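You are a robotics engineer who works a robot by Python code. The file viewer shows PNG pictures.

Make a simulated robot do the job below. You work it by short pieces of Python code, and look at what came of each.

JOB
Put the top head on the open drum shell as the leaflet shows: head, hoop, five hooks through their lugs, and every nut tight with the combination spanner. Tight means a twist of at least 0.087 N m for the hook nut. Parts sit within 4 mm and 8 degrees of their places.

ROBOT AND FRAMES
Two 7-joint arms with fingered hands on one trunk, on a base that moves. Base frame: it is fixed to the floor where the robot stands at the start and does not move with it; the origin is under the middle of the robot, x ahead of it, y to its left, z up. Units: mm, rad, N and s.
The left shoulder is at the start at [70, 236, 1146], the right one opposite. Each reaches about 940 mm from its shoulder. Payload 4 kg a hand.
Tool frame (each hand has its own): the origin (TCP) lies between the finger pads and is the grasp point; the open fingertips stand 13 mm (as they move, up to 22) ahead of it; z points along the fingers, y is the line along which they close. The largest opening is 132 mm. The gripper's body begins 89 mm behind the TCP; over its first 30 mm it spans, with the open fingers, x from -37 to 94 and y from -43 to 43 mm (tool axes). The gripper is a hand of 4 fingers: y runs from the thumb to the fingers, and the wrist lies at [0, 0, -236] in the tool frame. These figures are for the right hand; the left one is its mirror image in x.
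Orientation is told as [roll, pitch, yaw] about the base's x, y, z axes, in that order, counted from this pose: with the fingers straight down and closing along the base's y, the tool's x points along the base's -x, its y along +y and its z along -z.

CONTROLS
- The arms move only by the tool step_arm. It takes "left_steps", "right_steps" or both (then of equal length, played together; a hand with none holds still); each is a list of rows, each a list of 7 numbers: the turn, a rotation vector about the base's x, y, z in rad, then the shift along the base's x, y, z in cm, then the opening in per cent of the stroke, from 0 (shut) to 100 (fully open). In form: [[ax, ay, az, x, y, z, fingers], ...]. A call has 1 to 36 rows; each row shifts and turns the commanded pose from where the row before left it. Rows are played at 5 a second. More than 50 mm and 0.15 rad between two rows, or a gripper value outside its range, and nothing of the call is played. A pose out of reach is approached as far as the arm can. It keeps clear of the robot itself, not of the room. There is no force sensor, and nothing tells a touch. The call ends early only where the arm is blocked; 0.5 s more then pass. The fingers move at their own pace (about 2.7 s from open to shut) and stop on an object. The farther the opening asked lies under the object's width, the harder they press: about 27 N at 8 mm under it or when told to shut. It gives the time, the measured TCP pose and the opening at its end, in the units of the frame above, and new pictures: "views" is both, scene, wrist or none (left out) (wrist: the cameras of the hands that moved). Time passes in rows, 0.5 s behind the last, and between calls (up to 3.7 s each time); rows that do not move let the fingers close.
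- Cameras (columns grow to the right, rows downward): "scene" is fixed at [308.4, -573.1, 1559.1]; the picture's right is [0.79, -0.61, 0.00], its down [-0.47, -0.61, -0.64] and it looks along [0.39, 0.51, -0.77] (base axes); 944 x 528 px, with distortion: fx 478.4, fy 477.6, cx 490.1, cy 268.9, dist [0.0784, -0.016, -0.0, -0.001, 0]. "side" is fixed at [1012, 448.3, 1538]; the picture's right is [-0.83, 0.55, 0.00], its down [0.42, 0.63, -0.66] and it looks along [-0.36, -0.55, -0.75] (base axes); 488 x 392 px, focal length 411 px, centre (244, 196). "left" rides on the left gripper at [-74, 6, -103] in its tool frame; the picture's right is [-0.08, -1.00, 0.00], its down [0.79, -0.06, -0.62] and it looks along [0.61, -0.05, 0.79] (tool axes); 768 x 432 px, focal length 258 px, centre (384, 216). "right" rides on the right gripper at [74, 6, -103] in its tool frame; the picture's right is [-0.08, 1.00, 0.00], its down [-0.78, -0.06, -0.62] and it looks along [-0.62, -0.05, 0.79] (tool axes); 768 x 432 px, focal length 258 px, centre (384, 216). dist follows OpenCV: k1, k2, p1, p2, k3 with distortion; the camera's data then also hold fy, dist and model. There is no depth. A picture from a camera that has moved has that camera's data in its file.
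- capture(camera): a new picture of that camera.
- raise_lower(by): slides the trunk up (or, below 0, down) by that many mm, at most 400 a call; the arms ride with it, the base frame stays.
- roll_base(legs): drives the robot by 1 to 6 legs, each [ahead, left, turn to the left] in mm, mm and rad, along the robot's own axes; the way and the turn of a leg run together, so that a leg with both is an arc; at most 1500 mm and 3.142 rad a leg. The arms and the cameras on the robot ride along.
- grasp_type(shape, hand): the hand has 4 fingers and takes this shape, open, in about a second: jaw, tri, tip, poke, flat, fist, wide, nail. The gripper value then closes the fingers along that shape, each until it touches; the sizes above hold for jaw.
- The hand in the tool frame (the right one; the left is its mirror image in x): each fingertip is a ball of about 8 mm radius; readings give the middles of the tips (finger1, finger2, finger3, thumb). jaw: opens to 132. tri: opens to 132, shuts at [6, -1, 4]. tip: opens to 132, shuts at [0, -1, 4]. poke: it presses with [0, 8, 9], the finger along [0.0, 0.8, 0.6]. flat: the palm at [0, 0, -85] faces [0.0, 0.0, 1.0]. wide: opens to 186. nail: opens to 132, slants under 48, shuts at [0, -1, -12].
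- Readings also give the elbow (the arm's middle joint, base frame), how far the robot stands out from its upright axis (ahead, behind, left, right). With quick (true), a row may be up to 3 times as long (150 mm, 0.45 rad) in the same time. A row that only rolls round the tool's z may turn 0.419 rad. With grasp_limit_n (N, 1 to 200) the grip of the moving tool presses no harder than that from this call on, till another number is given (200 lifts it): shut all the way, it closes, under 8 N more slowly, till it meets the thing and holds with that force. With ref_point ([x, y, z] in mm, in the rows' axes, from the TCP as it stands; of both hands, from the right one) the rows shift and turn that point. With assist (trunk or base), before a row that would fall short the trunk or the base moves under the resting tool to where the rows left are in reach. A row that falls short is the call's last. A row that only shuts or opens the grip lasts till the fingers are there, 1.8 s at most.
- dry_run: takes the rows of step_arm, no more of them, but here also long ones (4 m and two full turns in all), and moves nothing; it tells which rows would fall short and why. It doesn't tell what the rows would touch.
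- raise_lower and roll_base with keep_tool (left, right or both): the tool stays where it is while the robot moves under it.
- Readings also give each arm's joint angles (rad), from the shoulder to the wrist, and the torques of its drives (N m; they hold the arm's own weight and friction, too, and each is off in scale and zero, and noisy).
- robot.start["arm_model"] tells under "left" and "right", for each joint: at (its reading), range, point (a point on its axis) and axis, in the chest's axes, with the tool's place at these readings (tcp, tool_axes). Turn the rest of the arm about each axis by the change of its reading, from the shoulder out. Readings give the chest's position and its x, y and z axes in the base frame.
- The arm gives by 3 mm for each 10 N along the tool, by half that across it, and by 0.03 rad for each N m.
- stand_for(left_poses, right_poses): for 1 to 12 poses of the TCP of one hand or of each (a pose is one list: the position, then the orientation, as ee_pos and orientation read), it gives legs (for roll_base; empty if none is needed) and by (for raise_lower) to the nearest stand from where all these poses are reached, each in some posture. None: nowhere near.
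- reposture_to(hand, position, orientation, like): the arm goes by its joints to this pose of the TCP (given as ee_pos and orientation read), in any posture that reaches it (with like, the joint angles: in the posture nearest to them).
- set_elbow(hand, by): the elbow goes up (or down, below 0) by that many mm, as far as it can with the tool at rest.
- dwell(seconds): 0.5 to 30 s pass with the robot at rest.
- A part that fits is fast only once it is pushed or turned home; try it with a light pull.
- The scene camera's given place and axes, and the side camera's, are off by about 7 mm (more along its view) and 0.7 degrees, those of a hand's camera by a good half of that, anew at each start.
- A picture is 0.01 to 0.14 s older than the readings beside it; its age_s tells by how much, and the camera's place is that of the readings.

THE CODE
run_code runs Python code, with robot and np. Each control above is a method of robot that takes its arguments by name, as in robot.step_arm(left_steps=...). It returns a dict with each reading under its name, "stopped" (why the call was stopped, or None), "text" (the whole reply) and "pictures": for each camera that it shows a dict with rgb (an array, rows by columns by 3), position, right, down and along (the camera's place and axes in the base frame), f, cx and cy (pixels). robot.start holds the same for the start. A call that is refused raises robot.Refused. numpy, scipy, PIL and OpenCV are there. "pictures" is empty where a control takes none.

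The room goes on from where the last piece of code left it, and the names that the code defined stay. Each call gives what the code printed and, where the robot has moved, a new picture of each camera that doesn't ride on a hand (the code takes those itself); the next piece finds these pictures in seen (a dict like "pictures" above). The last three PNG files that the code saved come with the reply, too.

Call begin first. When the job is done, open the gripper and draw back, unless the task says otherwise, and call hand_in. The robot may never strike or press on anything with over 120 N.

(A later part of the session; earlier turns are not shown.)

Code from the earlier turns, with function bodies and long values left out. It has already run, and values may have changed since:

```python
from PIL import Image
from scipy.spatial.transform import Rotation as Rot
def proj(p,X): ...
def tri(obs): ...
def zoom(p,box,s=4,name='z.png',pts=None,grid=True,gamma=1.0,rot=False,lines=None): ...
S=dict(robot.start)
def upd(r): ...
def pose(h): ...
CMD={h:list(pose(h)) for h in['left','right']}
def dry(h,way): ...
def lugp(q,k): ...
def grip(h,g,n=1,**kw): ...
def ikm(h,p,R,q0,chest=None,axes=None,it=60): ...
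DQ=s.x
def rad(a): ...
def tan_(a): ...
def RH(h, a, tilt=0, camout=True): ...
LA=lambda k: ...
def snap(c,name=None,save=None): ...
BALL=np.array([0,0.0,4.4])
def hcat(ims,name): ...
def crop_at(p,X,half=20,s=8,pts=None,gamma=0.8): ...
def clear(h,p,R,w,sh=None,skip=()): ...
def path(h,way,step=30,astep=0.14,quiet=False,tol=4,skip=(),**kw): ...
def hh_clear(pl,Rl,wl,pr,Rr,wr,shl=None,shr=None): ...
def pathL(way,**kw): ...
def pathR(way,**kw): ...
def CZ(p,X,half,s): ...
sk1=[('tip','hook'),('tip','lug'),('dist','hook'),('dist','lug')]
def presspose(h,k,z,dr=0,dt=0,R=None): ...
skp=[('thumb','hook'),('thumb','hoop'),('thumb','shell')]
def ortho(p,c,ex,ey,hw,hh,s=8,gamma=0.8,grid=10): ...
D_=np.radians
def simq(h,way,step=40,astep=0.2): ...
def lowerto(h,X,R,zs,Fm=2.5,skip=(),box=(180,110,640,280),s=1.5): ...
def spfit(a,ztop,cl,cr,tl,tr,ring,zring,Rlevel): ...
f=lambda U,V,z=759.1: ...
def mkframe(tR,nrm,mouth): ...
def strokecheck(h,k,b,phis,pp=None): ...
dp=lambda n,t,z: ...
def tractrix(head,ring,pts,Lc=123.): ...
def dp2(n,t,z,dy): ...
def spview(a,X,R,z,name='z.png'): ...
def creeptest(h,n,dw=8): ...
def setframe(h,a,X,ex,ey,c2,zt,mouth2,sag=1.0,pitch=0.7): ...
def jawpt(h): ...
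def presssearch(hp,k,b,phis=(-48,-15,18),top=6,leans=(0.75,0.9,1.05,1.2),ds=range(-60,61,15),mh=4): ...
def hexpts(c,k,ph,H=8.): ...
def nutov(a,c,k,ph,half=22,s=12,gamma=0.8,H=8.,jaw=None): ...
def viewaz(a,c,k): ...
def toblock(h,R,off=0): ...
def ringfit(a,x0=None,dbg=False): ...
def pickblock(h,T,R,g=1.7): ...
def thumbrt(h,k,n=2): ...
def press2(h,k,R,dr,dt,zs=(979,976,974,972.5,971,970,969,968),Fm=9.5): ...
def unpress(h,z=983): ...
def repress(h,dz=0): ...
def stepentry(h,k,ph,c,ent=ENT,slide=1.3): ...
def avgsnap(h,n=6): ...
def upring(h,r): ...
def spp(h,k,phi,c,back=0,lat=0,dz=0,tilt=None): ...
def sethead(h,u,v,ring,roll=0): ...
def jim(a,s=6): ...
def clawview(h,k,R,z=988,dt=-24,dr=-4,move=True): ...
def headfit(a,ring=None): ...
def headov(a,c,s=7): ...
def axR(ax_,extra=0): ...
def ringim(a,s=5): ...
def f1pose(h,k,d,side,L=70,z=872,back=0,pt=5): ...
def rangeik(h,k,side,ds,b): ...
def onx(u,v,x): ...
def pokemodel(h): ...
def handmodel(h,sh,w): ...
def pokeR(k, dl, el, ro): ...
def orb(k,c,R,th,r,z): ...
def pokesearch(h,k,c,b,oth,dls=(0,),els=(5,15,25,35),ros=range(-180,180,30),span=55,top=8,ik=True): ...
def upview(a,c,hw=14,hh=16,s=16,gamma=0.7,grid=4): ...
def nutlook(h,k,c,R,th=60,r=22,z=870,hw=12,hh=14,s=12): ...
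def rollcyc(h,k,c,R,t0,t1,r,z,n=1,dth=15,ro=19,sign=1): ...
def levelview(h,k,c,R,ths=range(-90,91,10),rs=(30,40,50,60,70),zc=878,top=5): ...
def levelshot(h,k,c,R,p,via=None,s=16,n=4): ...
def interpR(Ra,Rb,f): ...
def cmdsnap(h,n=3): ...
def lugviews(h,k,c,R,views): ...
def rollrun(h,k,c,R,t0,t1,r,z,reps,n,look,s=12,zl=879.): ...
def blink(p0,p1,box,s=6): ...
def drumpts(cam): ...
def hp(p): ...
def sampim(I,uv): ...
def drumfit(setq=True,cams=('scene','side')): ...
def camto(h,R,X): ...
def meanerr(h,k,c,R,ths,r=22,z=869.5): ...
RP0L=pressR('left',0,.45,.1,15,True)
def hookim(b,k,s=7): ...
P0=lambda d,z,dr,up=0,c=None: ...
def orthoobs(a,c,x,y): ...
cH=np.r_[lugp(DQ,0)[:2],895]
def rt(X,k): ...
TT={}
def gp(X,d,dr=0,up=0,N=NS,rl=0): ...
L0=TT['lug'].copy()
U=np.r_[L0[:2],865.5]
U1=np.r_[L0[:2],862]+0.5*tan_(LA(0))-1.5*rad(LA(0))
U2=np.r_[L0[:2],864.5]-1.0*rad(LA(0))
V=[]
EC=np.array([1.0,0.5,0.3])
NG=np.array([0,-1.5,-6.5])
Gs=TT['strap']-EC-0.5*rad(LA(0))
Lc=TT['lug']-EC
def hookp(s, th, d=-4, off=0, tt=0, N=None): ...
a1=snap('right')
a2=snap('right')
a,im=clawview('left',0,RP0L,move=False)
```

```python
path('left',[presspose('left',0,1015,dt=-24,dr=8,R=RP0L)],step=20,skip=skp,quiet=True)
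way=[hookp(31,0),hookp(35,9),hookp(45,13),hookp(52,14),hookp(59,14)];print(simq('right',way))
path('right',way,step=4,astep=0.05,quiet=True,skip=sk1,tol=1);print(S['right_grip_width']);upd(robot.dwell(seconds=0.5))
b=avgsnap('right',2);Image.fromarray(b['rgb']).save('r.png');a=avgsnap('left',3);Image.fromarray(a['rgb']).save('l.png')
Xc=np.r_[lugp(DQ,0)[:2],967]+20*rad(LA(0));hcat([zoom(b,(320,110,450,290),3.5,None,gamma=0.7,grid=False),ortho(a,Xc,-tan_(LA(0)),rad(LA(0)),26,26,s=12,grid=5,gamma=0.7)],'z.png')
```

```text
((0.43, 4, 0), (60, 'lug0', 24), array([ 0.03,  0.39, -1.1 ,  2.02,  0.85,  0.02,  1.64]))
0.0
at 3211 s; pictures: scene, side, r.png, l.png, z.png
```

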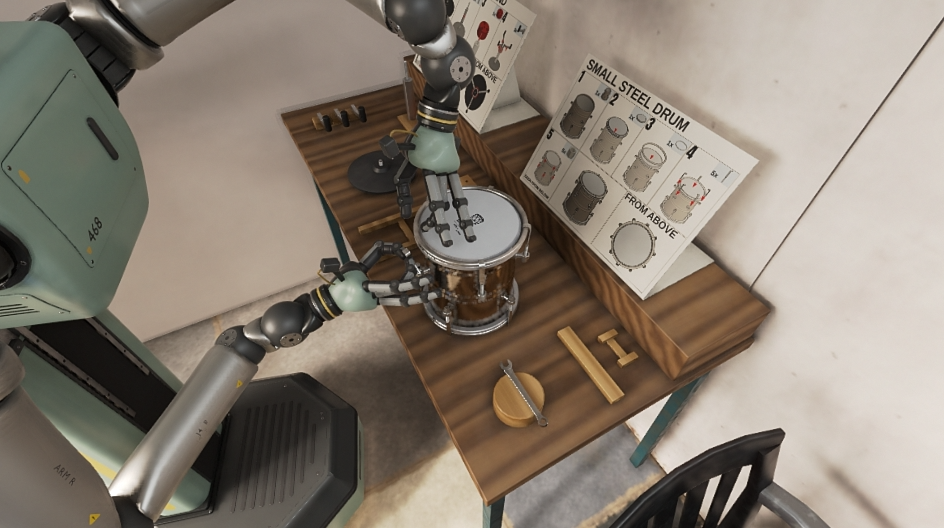

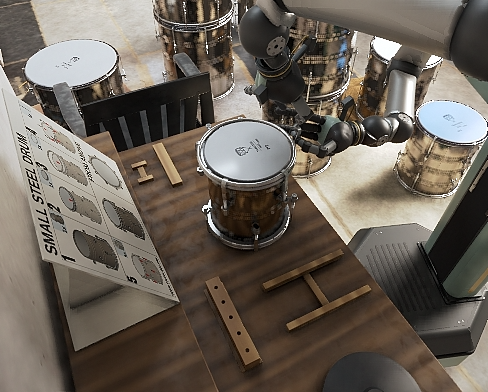

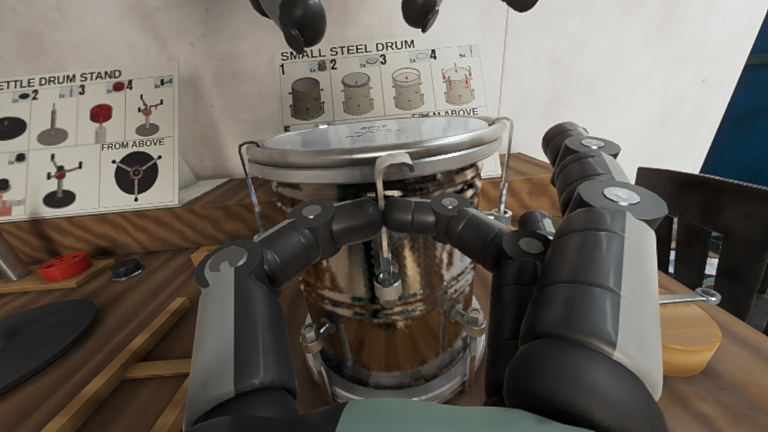

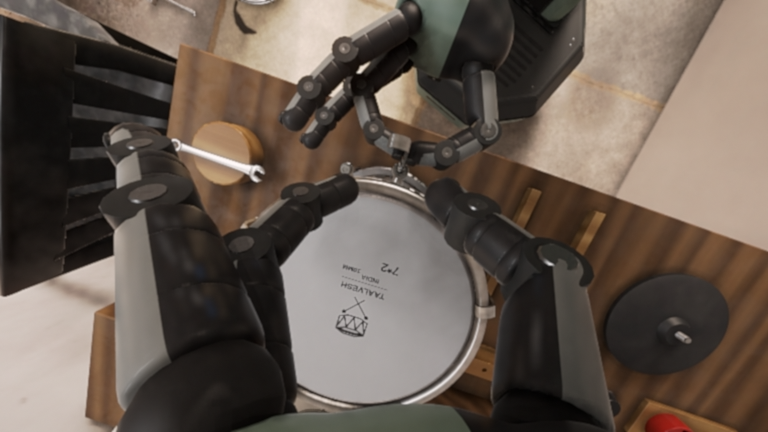

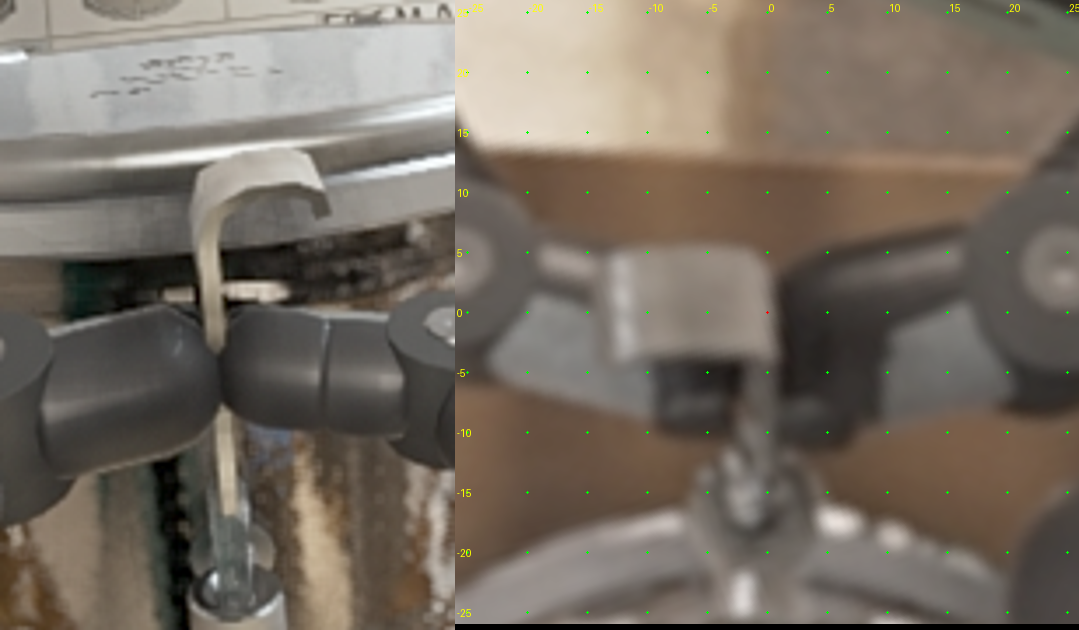

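```python
uvL=proj(a,Xc+6.3*tan_(LA(0))+0.8*rad(LA(0)))[0]
Xt,e=tri([(a,*uvL),(b,395.7,157.5)]);print(rt(Xt,0),e,np.round(a['tp']-CMD['left'][0],1),np.round(b['tp']-CMD['right'][0],1),BALL)
def lgrip(X,th,camaz):
    R=Rot.from_rotvec(tan_(LA(0))*D_(th)).as_matrix()@RH('left',LA(0)+D_(camaz),0,True);return X-R@np.array([0,-0.5,4.5]),R
q0=np.array(S['left_joint angles']);print(q0)
Xg=Xt-[0,0,4]
for th in(14,7,0):
  for caz,seed in[(86,2.9),(86,-2.9),(60,2.6),(105,-2.9),(-94,-0.1),(180,-1.6),(0,1.5)]:
    q=q0.copy();q[6]=seed;p,R=lgrip(Xg,th,caz);q,m,j=ikm('left',p,R,q)
    print(th,caz,np.round(q,2),round(m,2),j,clear('left',p,R,20),hh_clear(p,R,20,*pose('right'),1))
```

```text
[ 21.1   7.2 963.4] [array([-1.2, -0.5]), array([-2.1,  0.2])] [-0.  -1.2  0.9] [ 1.3 -0.1 -0.5] [0.  0.  4.4]
[ 2.007  0.293 -1.934  1.424 -1.19   0.873  1.806]
14 86 [ 2.    0.1  -1.84  1.8  -1.37  0.15  3.55] -0.54 7 (-0.2, 'fintip', 'hoop') (7.6, 'thumbtip', 'findist')
14 86 [ 2.23  0.01 -2.1   1.85 -1.04  0.3  -2.63] 0.37 7 (-0.2, 'fintip', 'hoop') (7.6, 'thumbtip', 'findist')
14 60 [ 2.01  0.09 -1.85  1.8  -1.36  0.16  3.09] -0.09 7 (2.7, 'findist', 'hoop') (6.0, 'thumbtip', 'thumbtip')
14 105 [ 2.21  0.02 -2.07  1.85 -1.09  0.28 -2.32] 0.38 5 (0.0, 'fintip', 'hoop') (5.4, 'thumbtip', 'findist')
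14 -94 [ 2.2   0.02 -2.07  1.85 -1.09  0.28  0.49] 0.38 5 (-1.8, 'thumbtip', 'hoop') (-8.5, 'sparetip', 'body')
14 180 [ 2.2   0.02 -2.07  1.85 -1.09  0.28 -1.01] 0.38 5 (17.4, 'fintip', 'hoop') (4.4, 'fintip', 'thumbdist')
14 0 [ 2.2   0.02 -2.07  1.84 -1.09  0.28  2.13] 0.37 5 (15.8, 'thumbtip', 'hoop') (1.4, 'sparetip', 'sparedist')
7 86 [ 1.96  0.14 -1.81  1.73 -1.38  0.24  3.44] -0.44 7 (-2.7, 'findist', 'hoop') (9.5, 'thumbtip', 'findist')
7 86 [ 2.23  0.04 -2.14  1.79 -0.98  0.43 -2.7 ] 0.3 7 (-2.7, 'findist', 'hoop') (9.5, 'thumbtip', 'findist')
7 60 [ 2.02  0.12 -1.88  1.74 -1.3   0.28  3.01] -0.01 7 (0.3, 'findist', 'hoop') (7.6, 'thumbtip', 'thumbdist')
7 105 [ 2.18  0.06 -2.07  1.78 -1.07  0.39 -2.4 ] 0.4 5 (-2.5, 'findist', 'hoop') (7.4, 'thumbtip', 'findist')
7 -94 [ 2.17  0.07 -2.06  1.78 -1.08  0.39  0.4 ] 0.39 5 (-4.3, 'thumbdist', 'hoop') (-0.6, 'sparedist', 'cam')
7 180 [ 2.17  0.07 -2.06  1.78 -1.08  0.39 -1.1 ] 0.39 5 (17.4, 'fintip', 'hoop') (4.4, 'fintip', 'thumbdist')
7 0 [ 2.17  0.07 -2.06  1.78 -1.08  0.39  2.04] 0.39 5 (15.8, 'thumbtip', 'hoop') (2.8, 'thumbtip', 'thumbdist')
0 86 [ 1.92  0.16 -1.79  1.64 -1.39  0.33  3.34] -0.34 7 (-5.5, 'findist', 'hoop') (11.3, 'thumbtip', 'findist')
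0 86 [ 2.23  0.05 -2.19  1.73 -0.9   0.56 -2.75] 0.25 7 (-5.5, 'findist', 'hoop') (11.3, 'thumbtip', 'findist')
0 60 [ 2.02  0.14 -1.92  1.67 -1.25  0.42  2.94] 0.06 7 (-1.8, 'findist', 'hoop') (9.2, 'thumbtip', 'thumbdist')
0 105 [ 2.15  0.09 -2.08  1.7  -1.05  0.51 -2.48] 0.42 5 (-5.2, 'findist', 'hoop') (9.3, 'thumbtip', 'findist')
0 -94 [ 2.13  0.1  -2.07  1.7  -1.07  0.5   0.32] 0.4 5 (-7.0, 'thumbdist', 'hoop') (-2.8, 'sparedist', 'cam')
0 180 [ 2.13  0.1  -2.06  1.7  -1.07  0.5  -1.18] 0.4 5 (17.4, 'fintip', 'hoop') (4.4, 'fintip', 'thumbdist')
0 0 [ 2.13  0.09 -2.07  1.7  -1.07  0.5   1.96] 0.4 5 (15.8, 'thumbtip', 'hoop') (2.8, 'thumbtip', 'thumbdist')
at 3211 s; pictures: none, as the robot has not moved
```

```python
ims=[zoom(b,(350,130,430,320),5,None,gamma=0.7,grid=False)]
for s_,th in[(61,14.5),(63,15)]:
    path('right',[hookp(s_,th)],step=2,quiet=True,skip=sk1,tol=1);b=avgsnap('right',2);ims.append(zoom(b,(350,130,430,320),5,None,gamma=0.7,grid=False));print(np.round(b['tp']-CMD['right'][0],1),S['right_grip_width'])
hcat(ims,'z.png');sc2=avgsnap('scene',4);crop_at(sc2,np.r_[lugp(DQ,0)[:2],885],20,20).save('y.png')
```

```text
[ 1.9  1.5 -0.9] 0.0
[ 2.9  0.1 -0.9] 0.0
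at 3212 s; pictures: scene, side, z.png, y.png
```

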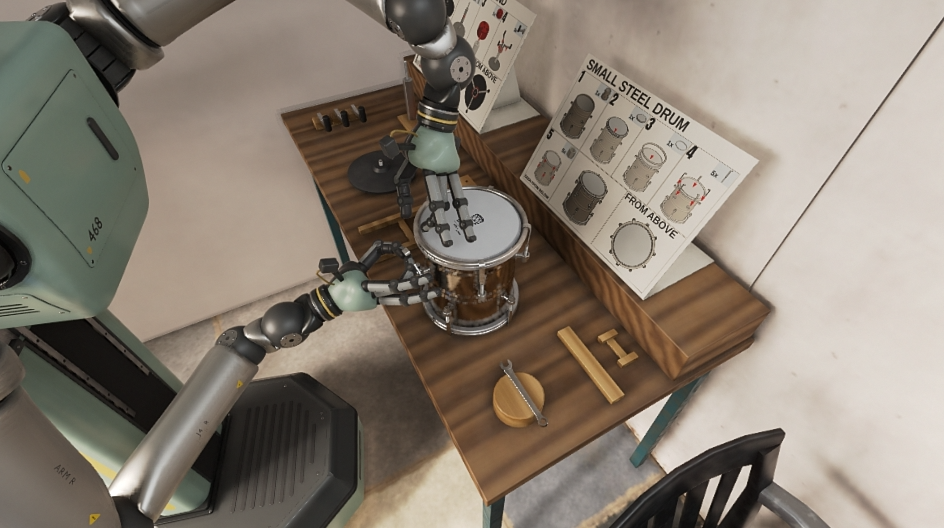

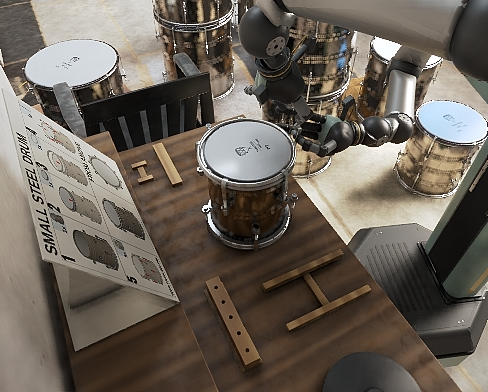

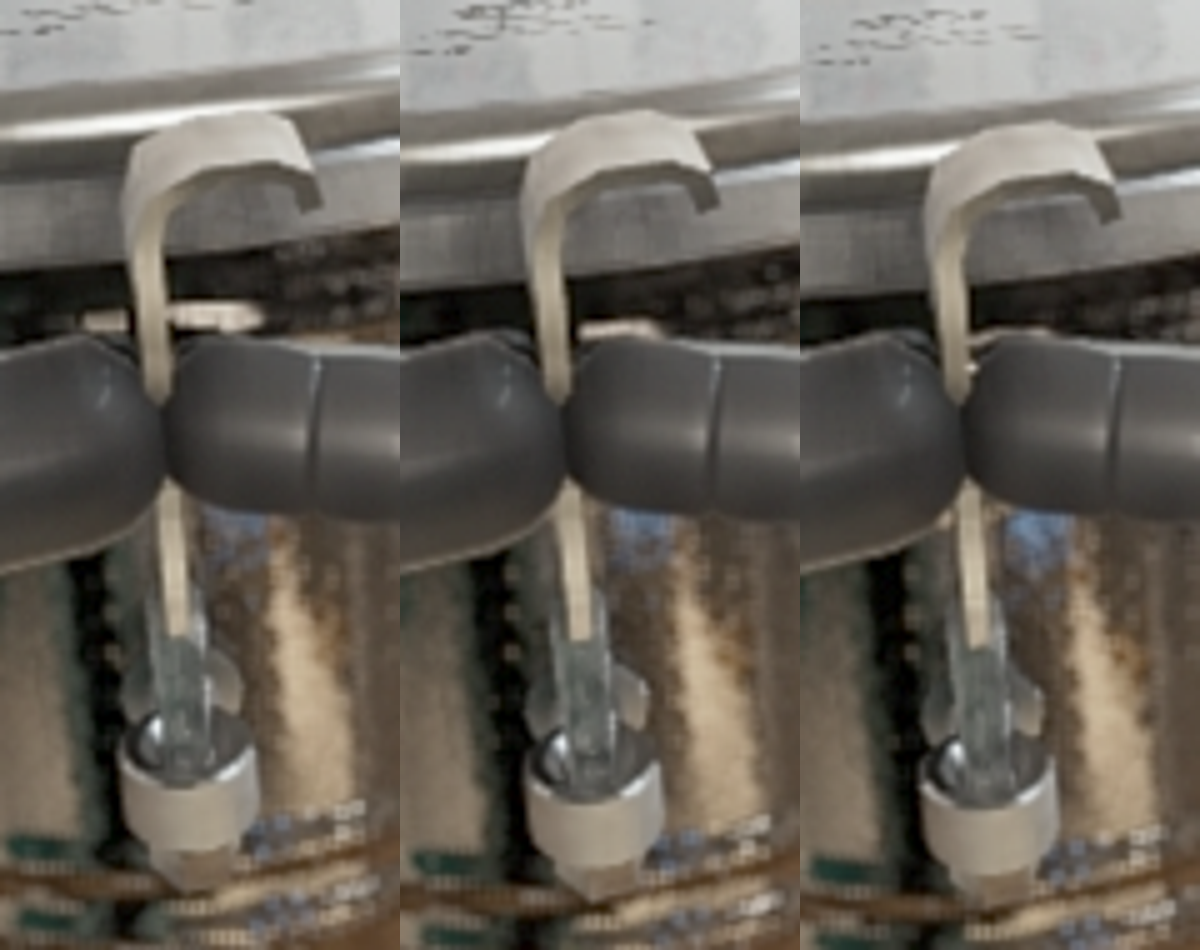

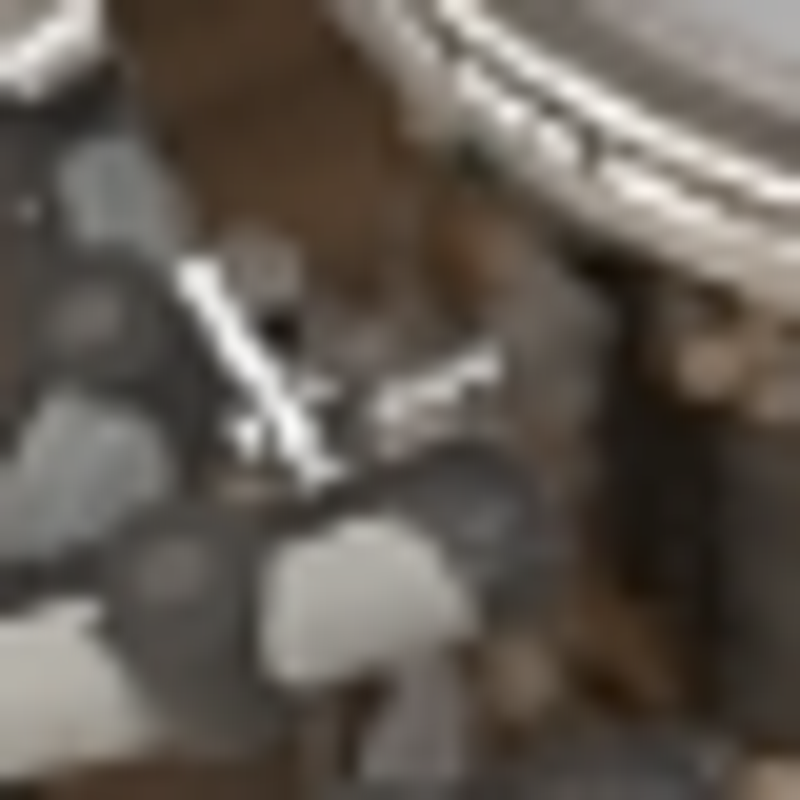

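```python
path('right',[hookp(62.2,14.7)],step=2,quiet=True,skip=sk1,tol=1)
Xh=np.r_[DQ[:2],1075]+70*rad(LA(0))
wayL=[(CMD['left'][0]+[0,0,50],None),lgrip(Xh,0,-20),lgrip(Xh,0,-100),lgrip(Xh,5,-190),lgrip(Xh,10,-274),lgrip(Xt+[0,0,32]+7*rad(LA(0)),15,-274)]
print(simq('left',wayL),dry('left',wayL)[:40]);grip('left',17,1)
pathL(wayL,step=30,astep=0.149,quiet=True,skip=skp)
upd(robot.dwell(seconds=0.5));a=avgsnap('left',3);b=avgsnap('right',2);print(S['left_grip_width'],S['left_fingertips'],np.round(a['tp']-CMD['left'][0],1),S['right_grip_width'])
Image.fromarray(a['rgb']).save('l.png');hcat([crop_at(a,Xt+[0,0,10],45,7,gamma=0.7),zoom(b,(330,50,450,210),4,None,gamma=0.7,grid=False)],'z.png')
```

```text
((0.17, 7, 28), (116, 'hoop', 24), array([ 2.39, -0.03, -2.14,  1.88, -0.95,  0.4 , -2.58])) every row is in reach
left fingertips at
hand-hand (28.3, 'thumb', 'cam')
22.0 [[-22.9, 102.7, -12.3], [-0.2, 19.5, 4.9], [23.3, 99.9, -9.8], [-0.1, -21.3, 4.2]] [-1.9 -0.5  2.1] 0.0
at 3224 s; pictures: scene, side, l.png, z.png
```

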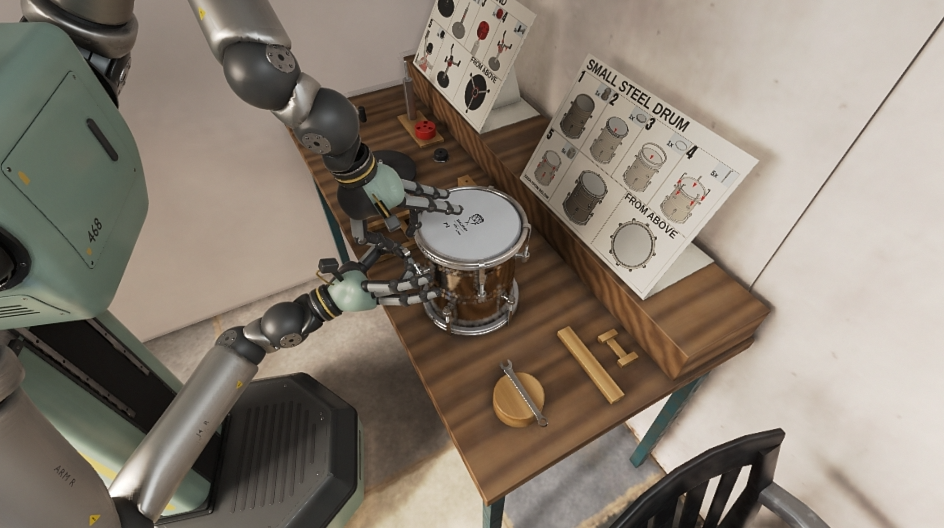

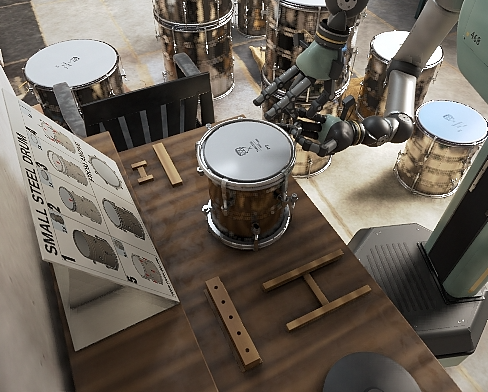

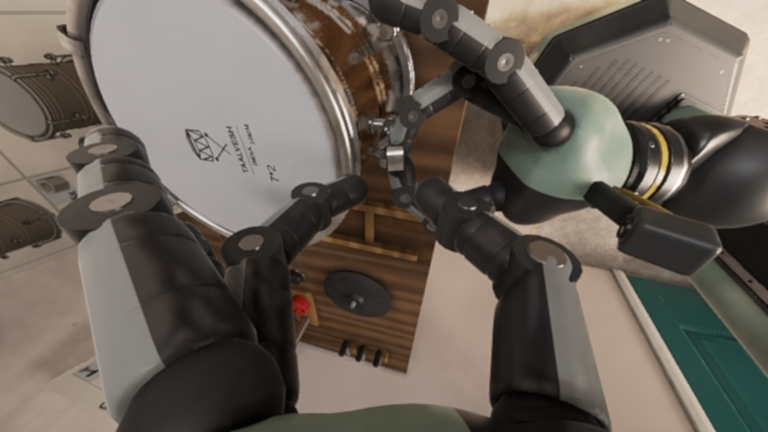

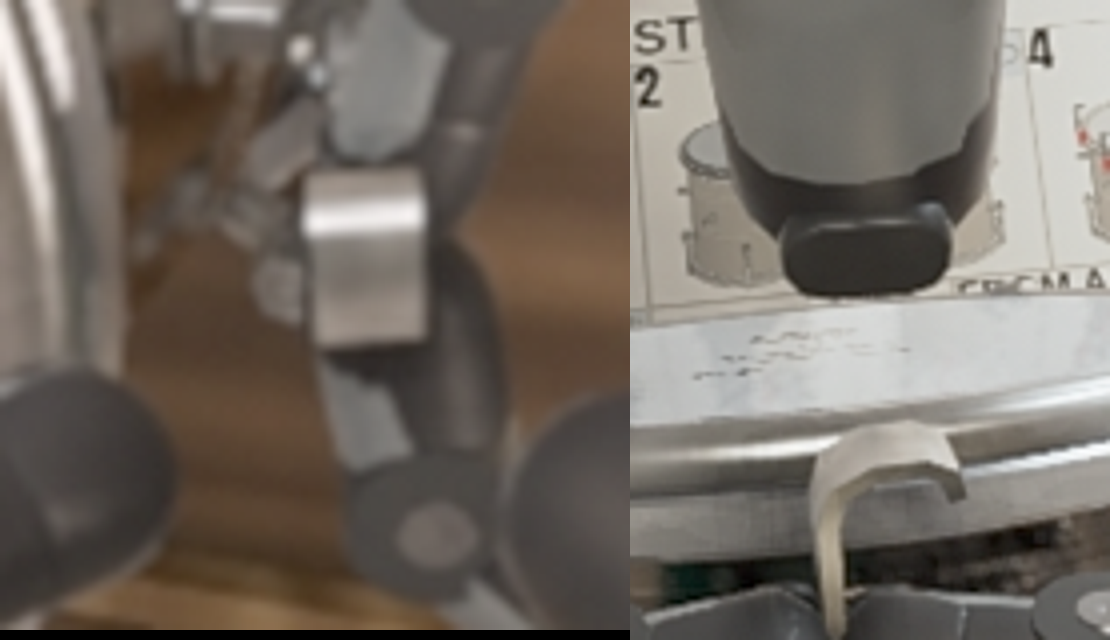

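```python
A_=CZ(a,Xt+[0,0,10],45,7)
Xt2,e=tri([A_(367,260),(b,397.3,160.2)]);print(rt(Xt2,0),e)
eL=np.array([-1.2,-0.6,1.5]);Rg=lgrip(Xt2,15,-274)[1];hz=-Rg[:,2]
grip('left',13,2)
def lg(up):return lgrip(Xt2+(up-3.7)*hz-eL,15,-274)
pathL([lg(16)],step=6,quiet=True,skip=skp,hh=3,tol=1);upd(robot.dwell(seconds=0.5));a=avgsnap('left',3);b=avgsnap('right',2);print(np.round(a['tp']-CMD['left'][0],1),S['left_grip_width'],S['left_fingertips'])
BL=a['tp']+a['tR']@np.array([0,-0.5,4.5])
hcat([zoom(a,(365,140,425,215),9,None,gamma=0.7,grid=False,pts=[Xt2,BL,BL-12.3*hz]),zoom(b,(360,100,440,190),7.5,None,gamma=0.7,grid=False,pts=[Xt2,BL,BL-12.3*hz])],'z.png')
```

```text
[ 23.2   8.9 965.7] [array([-0.1,  0.4]), array([0.6, 0.3])]
hand-hand (18.7, 'thumbtip', 'findist')
[-1.9 -0.2  1.4] 18.2 [[-22.1, 102.3, -11.9], [-0.1, 15.9, 5.0], [22.6, 98.3, -8.2], [-0.3, -17.6, 3.2]]
at 3227 s; pictures: scene, side, z.png
```

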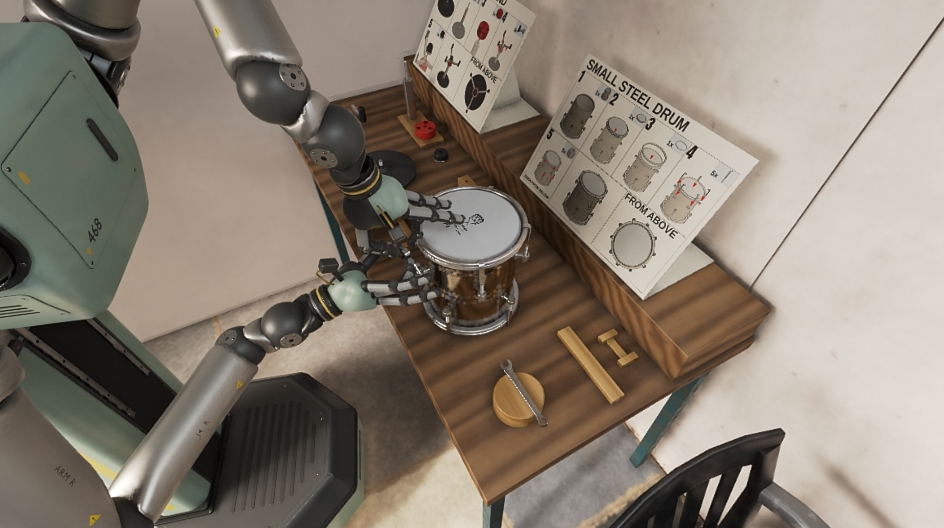

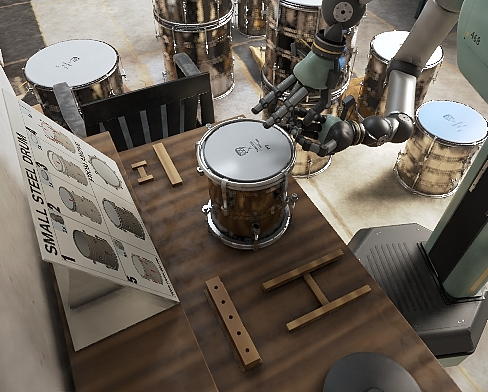

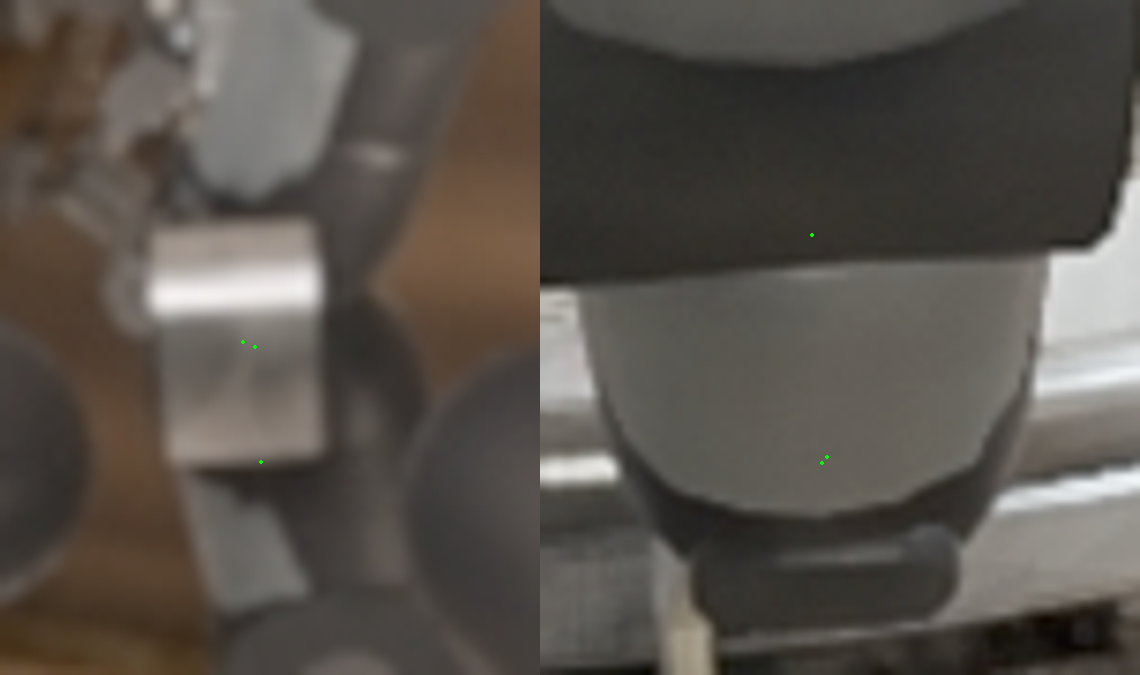

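```python
eL=np.array([-1.5,-0.4,1.5])
pathL([lg(0)],step=4,quiet=True,skip=skp+[('fintip','hoop'),('findist','hoop')],hh=3,tol=0);a1=snap('left');print(np.round(a1['tp']-CMD['left'][0],1))
grip('left',0,4,grasp_limit_n=6);print(S['left_grip_width'],S['left_fingertips']);a2=snap('left');b=snap('right')
hcat([zoom(a,(360,150,430,230),7,None,gamma=0.7,grid=False) for a in(a1,a2)]+[zoom(b,(340,110,450,330),2.55,None,gamma=0.7,grid=False)],'z.png')
```

```text
hand-hand (4.0, 'thumbtip', 'findist')
[-1.4 -0.2  1.1]
6.6 [[-22.9, 86.7, -0.3], [-0.2, 8.6, 5.1], [23.4, 88.9, -1.1], [-0.3, -12.4, 3.3]]
at 3231 s; pictures: scene, side, z.png
```

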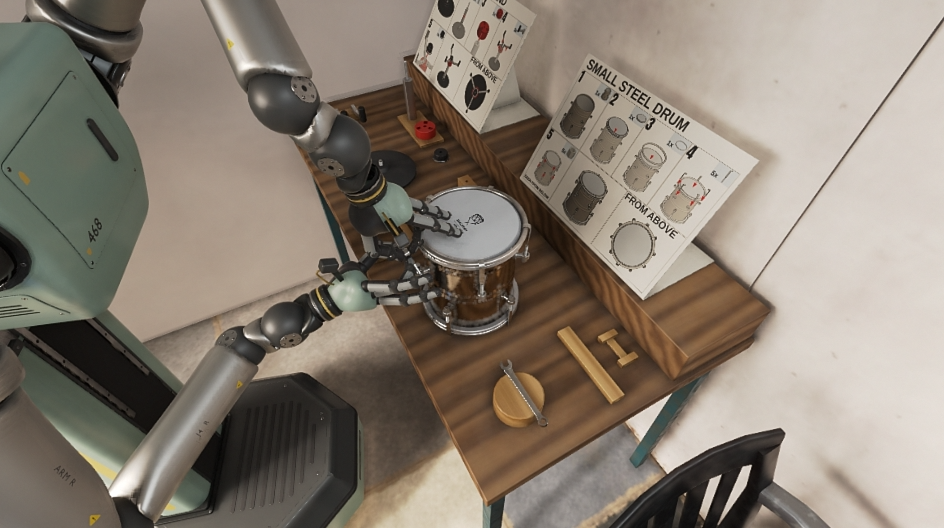

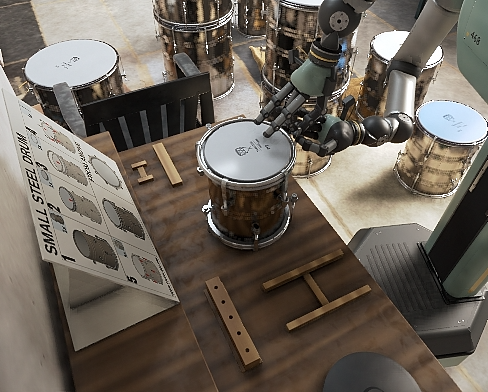

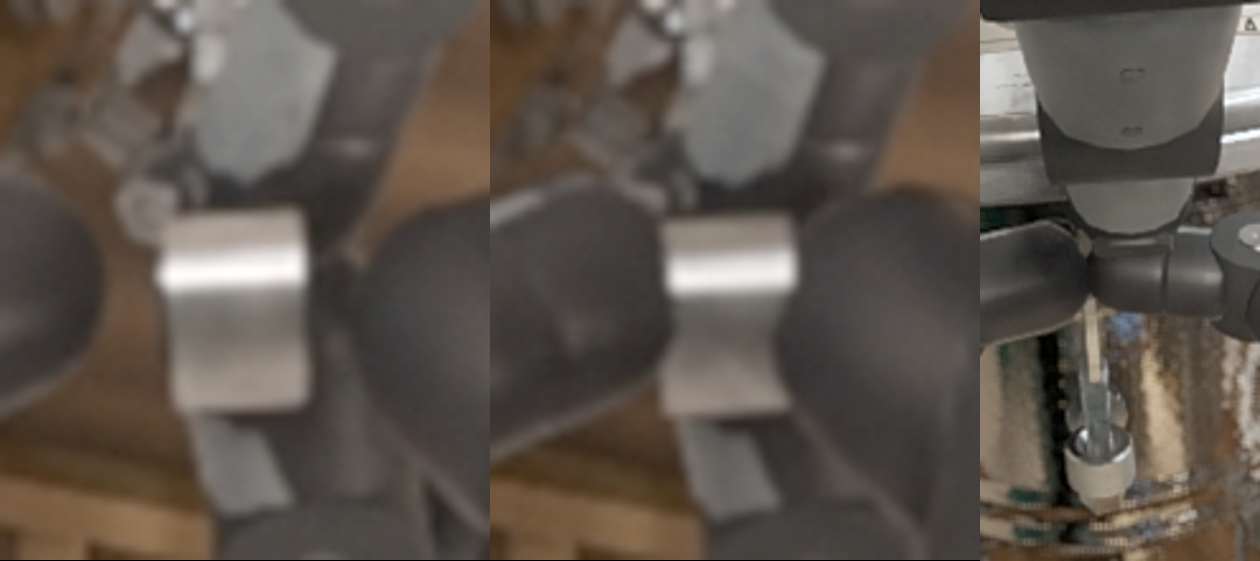

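```python
grip('right',12,3);p0,Rr=CMD['right'];
path('right',[(p0-22*Rr[:,2]-6*Rr[:,0],Rr),gp(np.r_[Lc[:2],890],-4,45)],step=8,astep=0.1,quiet=True,skip=sk1,tol=1);print(S['left_grip_width'])
pL,RL_=CMD['left'][0].copy(),CMD['left'][1].copy();AXt=np.array([6.8,-1.5,4.5]);Ap=pL+RL_@AXt;print(rt(Ap,0),np.round(RL_[:,0]@tan_(LA(0)),2))
way=[]
for an in np.linspace(0,94,9)[1:]:
    R_=Rot.from_rotvec(hz*D_(an)).as_matrix()@RL_;way.append((Ap-0.7*hz-R_@AXt,R_))
print(simq('left',way));pathL(way,step=10,astep=0.11,quiet=True,skip=[('','hook0')],tol=1);upd(robot.dwell(seconds=0.5));print(S['left_grip_width'])
a=avgsnap('left',2);b=avgsnap('right',3);hcat([zoom(a,(335,110,455,230),6,None,gamma=0.7,grid=False),hookim(b,0,5)],'z.png')
```

```text
6.5
[ 21.2   1.5 960.5] -1.0
((0.34, 2, 0), (79, 'hoop', 24), array([ 2.21,  0.04, -2.08,  1.86, -1.09,  0.27, -1.02]))
hand-hand (47.0, 'thumb', 'cam')
6.2
at 3239 s; pictures: scene, side, z.png
```

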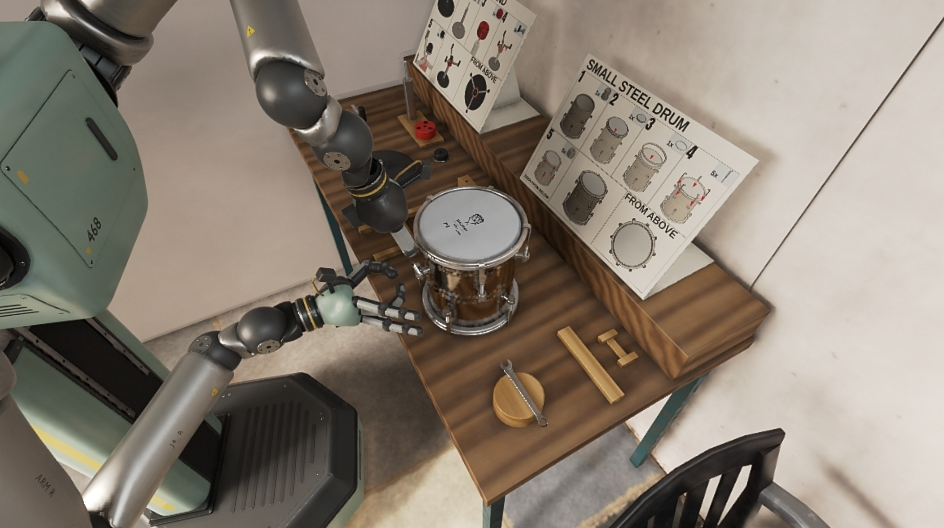

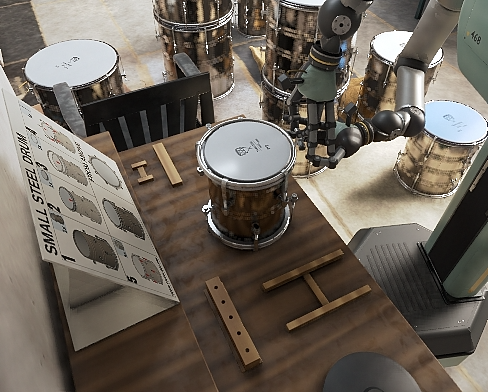

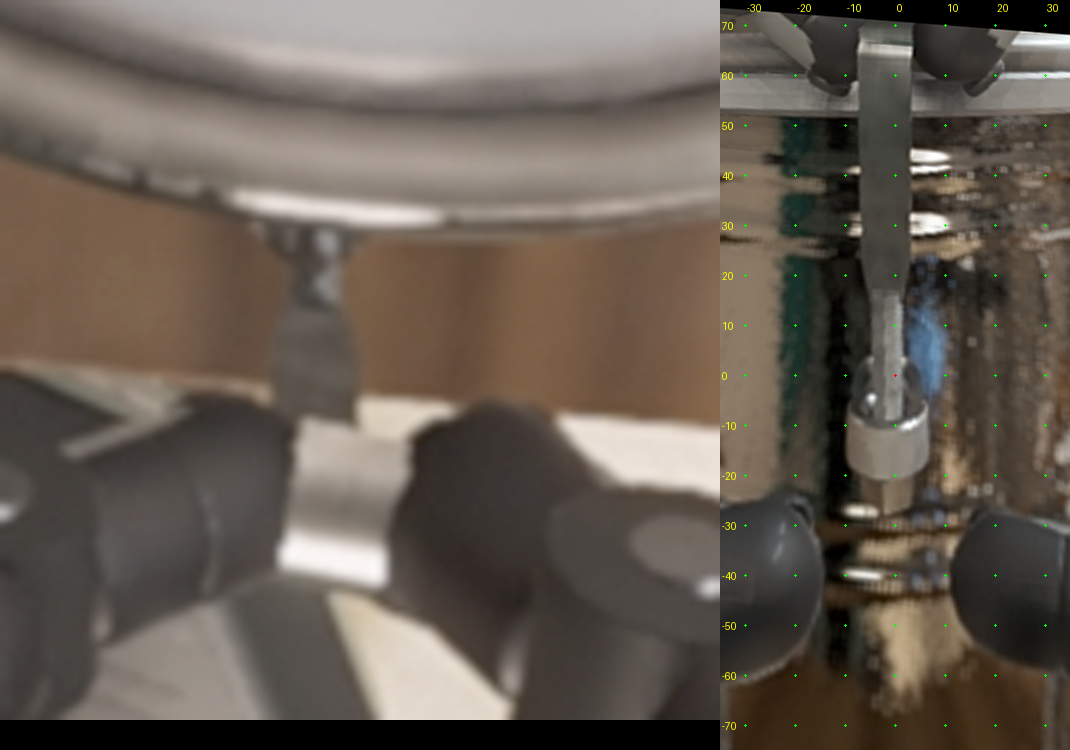

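```python
Pv=np.r_[Lc[:2],880]-eL*[1,1,0];Rt=Rot.from_rotvec(-tan_(LA(0))*D_(4.5)).as_matrix();pL,RL_=CMD['left']
way=[(Pv+Rt@(pL-Pv)+[0,0,0.3],Rt@RL_)];print(clear('left',*way[0],6,skip=[('','hook0')]));path('left',way,step=3,astep=0.03,quiet=True,skip=[('','hook0')],tol=0.5);print(S['left_grip_width'])
V=[]
for d,dr in[(-28,28),(10,28)]:
    pathR([gp(U+[0,0,25],d,dr)],step=10,astep=0.1,quiet=True,skip=sk1,tol=1);upd(robot.dwell(seconds=0.5));V.append(cmdsnap('right'));print(np.round(V[-1]['meas']['tp']-V[-1]['tp'],1))
hcat([hookim(a['meas'],0,6) for a in V],'z.png');a=avgsnap('left',2);zoom(a,(335,110,455,230),6,'y.png',gamma=0.7,grid=False)
```

```text
(3.0, 'thumbtip', 'hoop')
6.2
hand-hand (52.6, 'spare', 'cam')
[ 0.8 -0.7  0.4]
hand-hand (54.1, 'sparetip', 'thumb')
[-0.7 -0.5  1. ]
at 3244 s; pictures: scene, side, z.png, y.png
```

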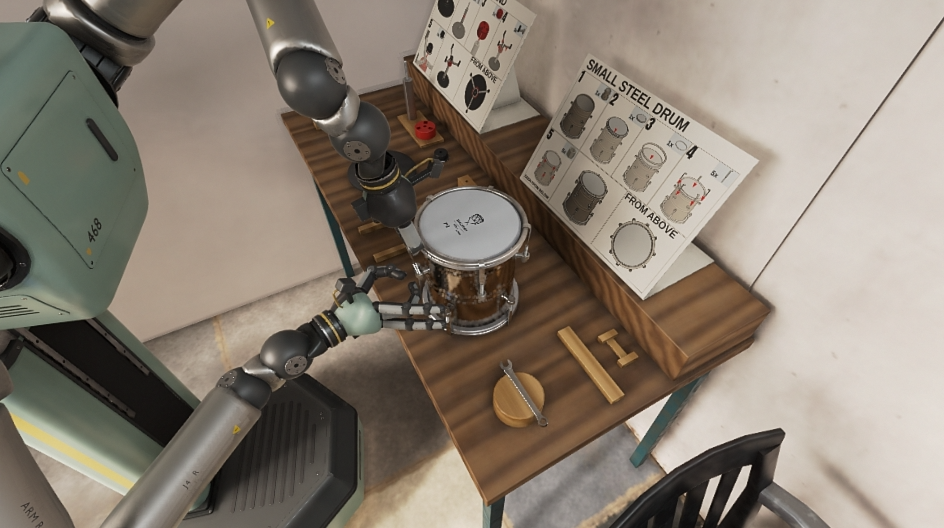

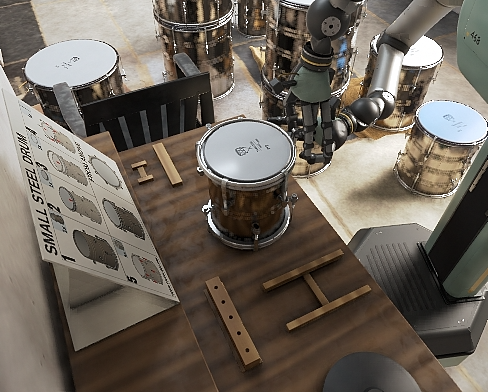

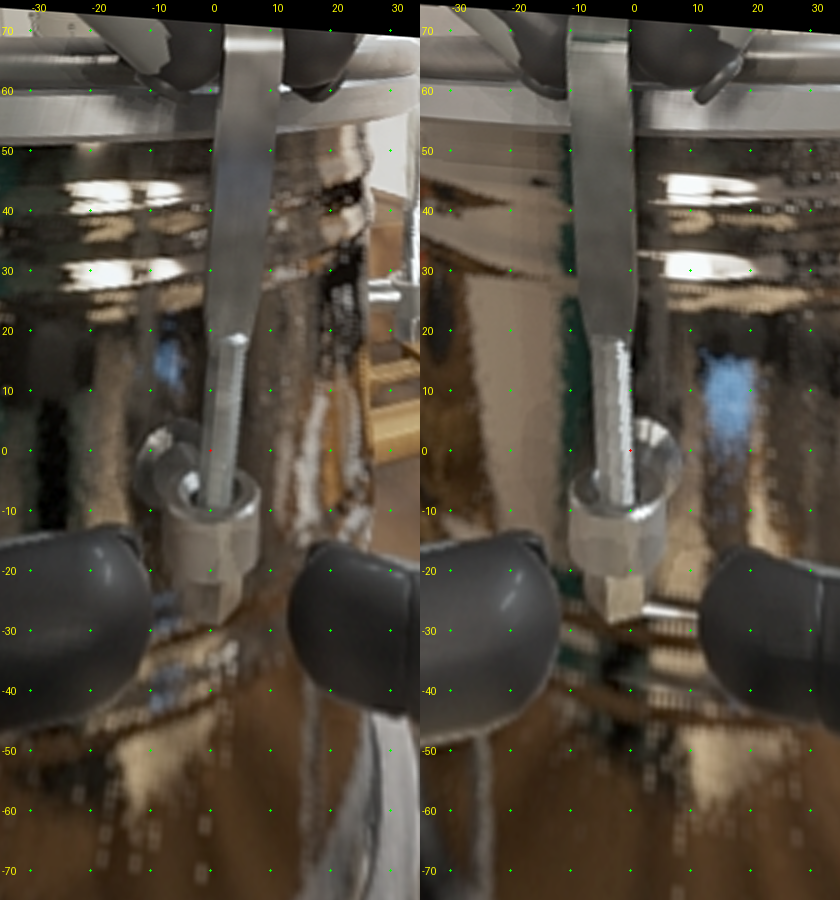

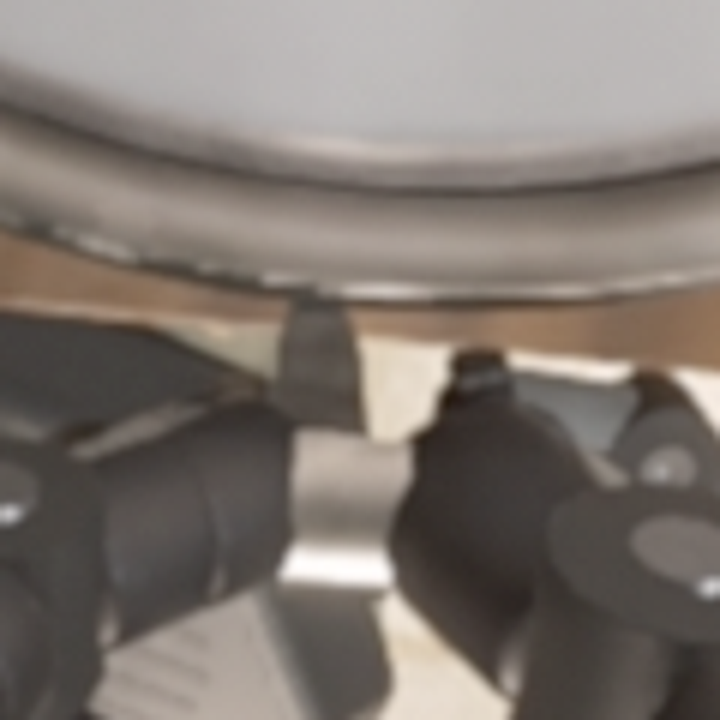

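```python
for nm,p1,p2 in[('lug',(0.4,-11),(-2.0,-11)),('stem',(2.2,8),(-3.1,8)),('top',(7.4,66),(-5.3,66))]:
    X,e=tri([orthoobs(V[0]['meas'],cH,*p1),orthoobs(V[1]['meas'],cH,*p2)]);TT[nm]=X;print(nm,rt(X,0),e)
EC=np.array([0.5,0,0.5]);ax=TT['top']-TT['stem'];th0=np.degrees(np.arctan2(ax@rad(LA(0)),ax[2]));print(th0)
NS2=np.array([0,-1.5,-9.5]);Gs=TT['stem']-EC+(-1.2)*rad(LA(0))
def stemp(X,th,dr=0,d=-4):
    R=Rot.from_rotvec(tan_(LA(0))*D_(th)).as_matrix()@RH('right',LA(0)+D_(d),np.pi/2,camout=False);return X-R@NS2-dr*R[:,2],R
Gs=Gs+[0,0,1.5];print(rt(Gs,0))
pathR([stemp(Gs,th0,18),stemp(Gs,th0)],step=6,astep=0.1,quiet=True,skip=sk1,tol=1);b1=snap('right');print(np.round(b1['tp']-CMD['right'][0],1))
grip('right',0,4,grasp_limit_n=7);print(S['right_grip_width'],S['left_grip_width']);b2=snap('right')
hcat([zoom(b,(330,30,450,280),3.6,None,gamma=0.7,grid=False) for b in(b1,b2)],'z.png')
```

```text
lug [  3.6  -1.1 886.2] [array([0.1, 0.3]), array([ 0. , -0.3])]
stem [  7.7  -1.1 906.6] [array([0. , 0.2]), array([ 0. , -0.2])]
top [ 17.2  -0.6 961.2] [array([-0. , -0.1]), array([0. , 0.1])]
9.874396650080001
[  7.   -1.1 907.6]
hand-hand (40.1, 'fintip', 'thumbtip')
[ 0.6 -1.1  0.3]
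0.3 5.1
at 3248 s; pictures: scene, side, z.png
```

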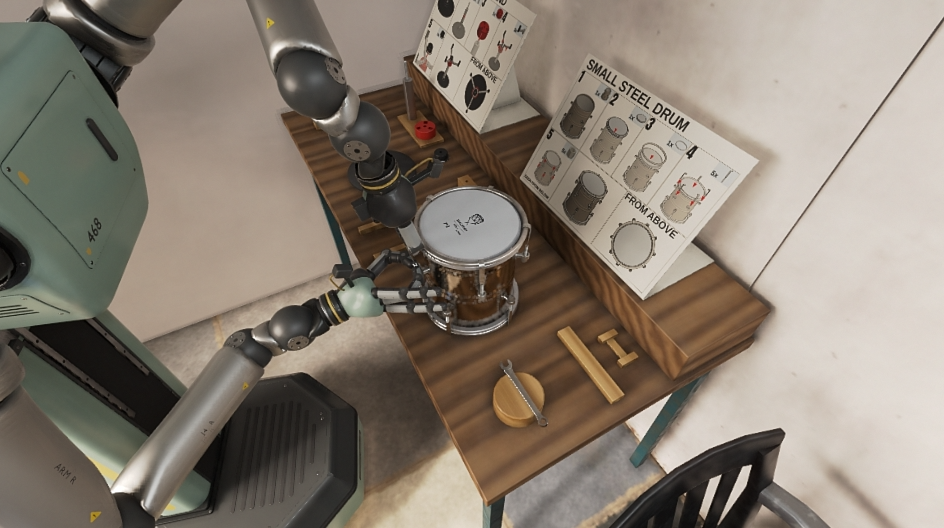

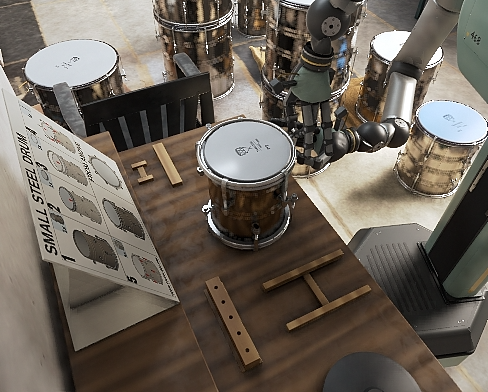

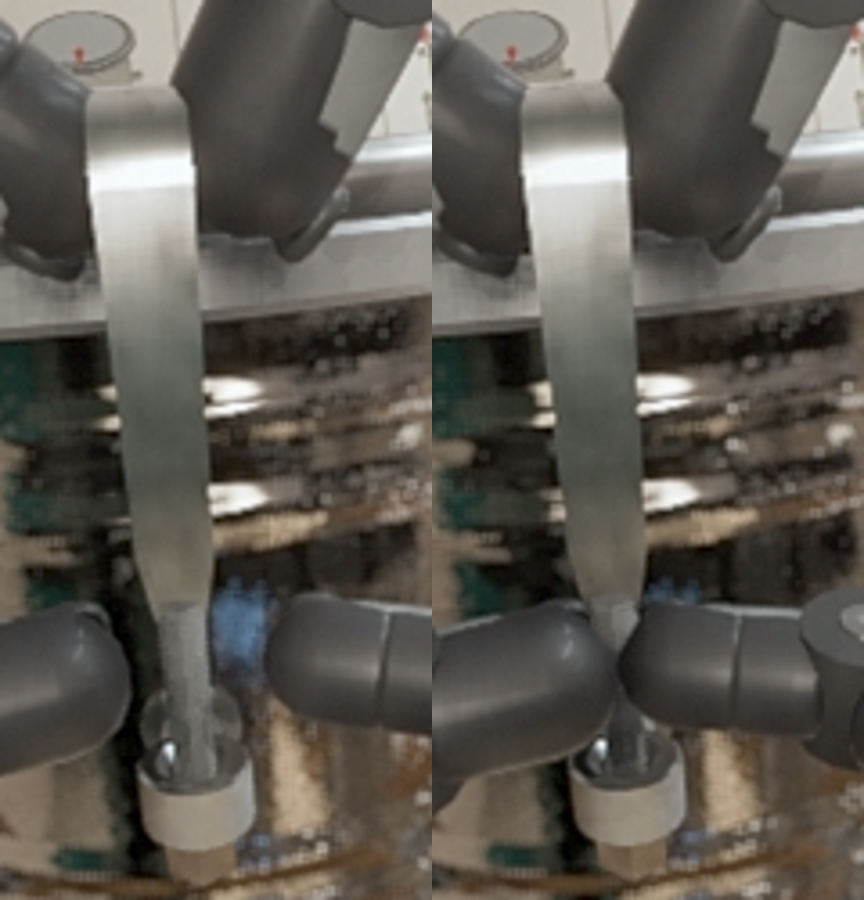

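```python
grip('right',11,2);Gs=Gs-4*rad(LA(0))-[0,0,1.5]
path('right',[stemp(Gs,th0)],step=6,quiet=True,skip=sk1,tol=1);b1=snap('right');print(np.round(b1['tp']-CMD['right'][0],1))
grip('right',0,3,grasp_limit_n=7);print(S['right_grip_width'],S['left_grip_width']);b2=snap('right')
hcat([zoom(b,(330,30,450,280),3.6,None,gamma=0.7,grid=False) for b in(b1,b2)],'z.png')
```

```text
[ 0.7 -0.1  0.1]
1.1 5.0
at 3252 s; pictures: scene, side, z.png
```

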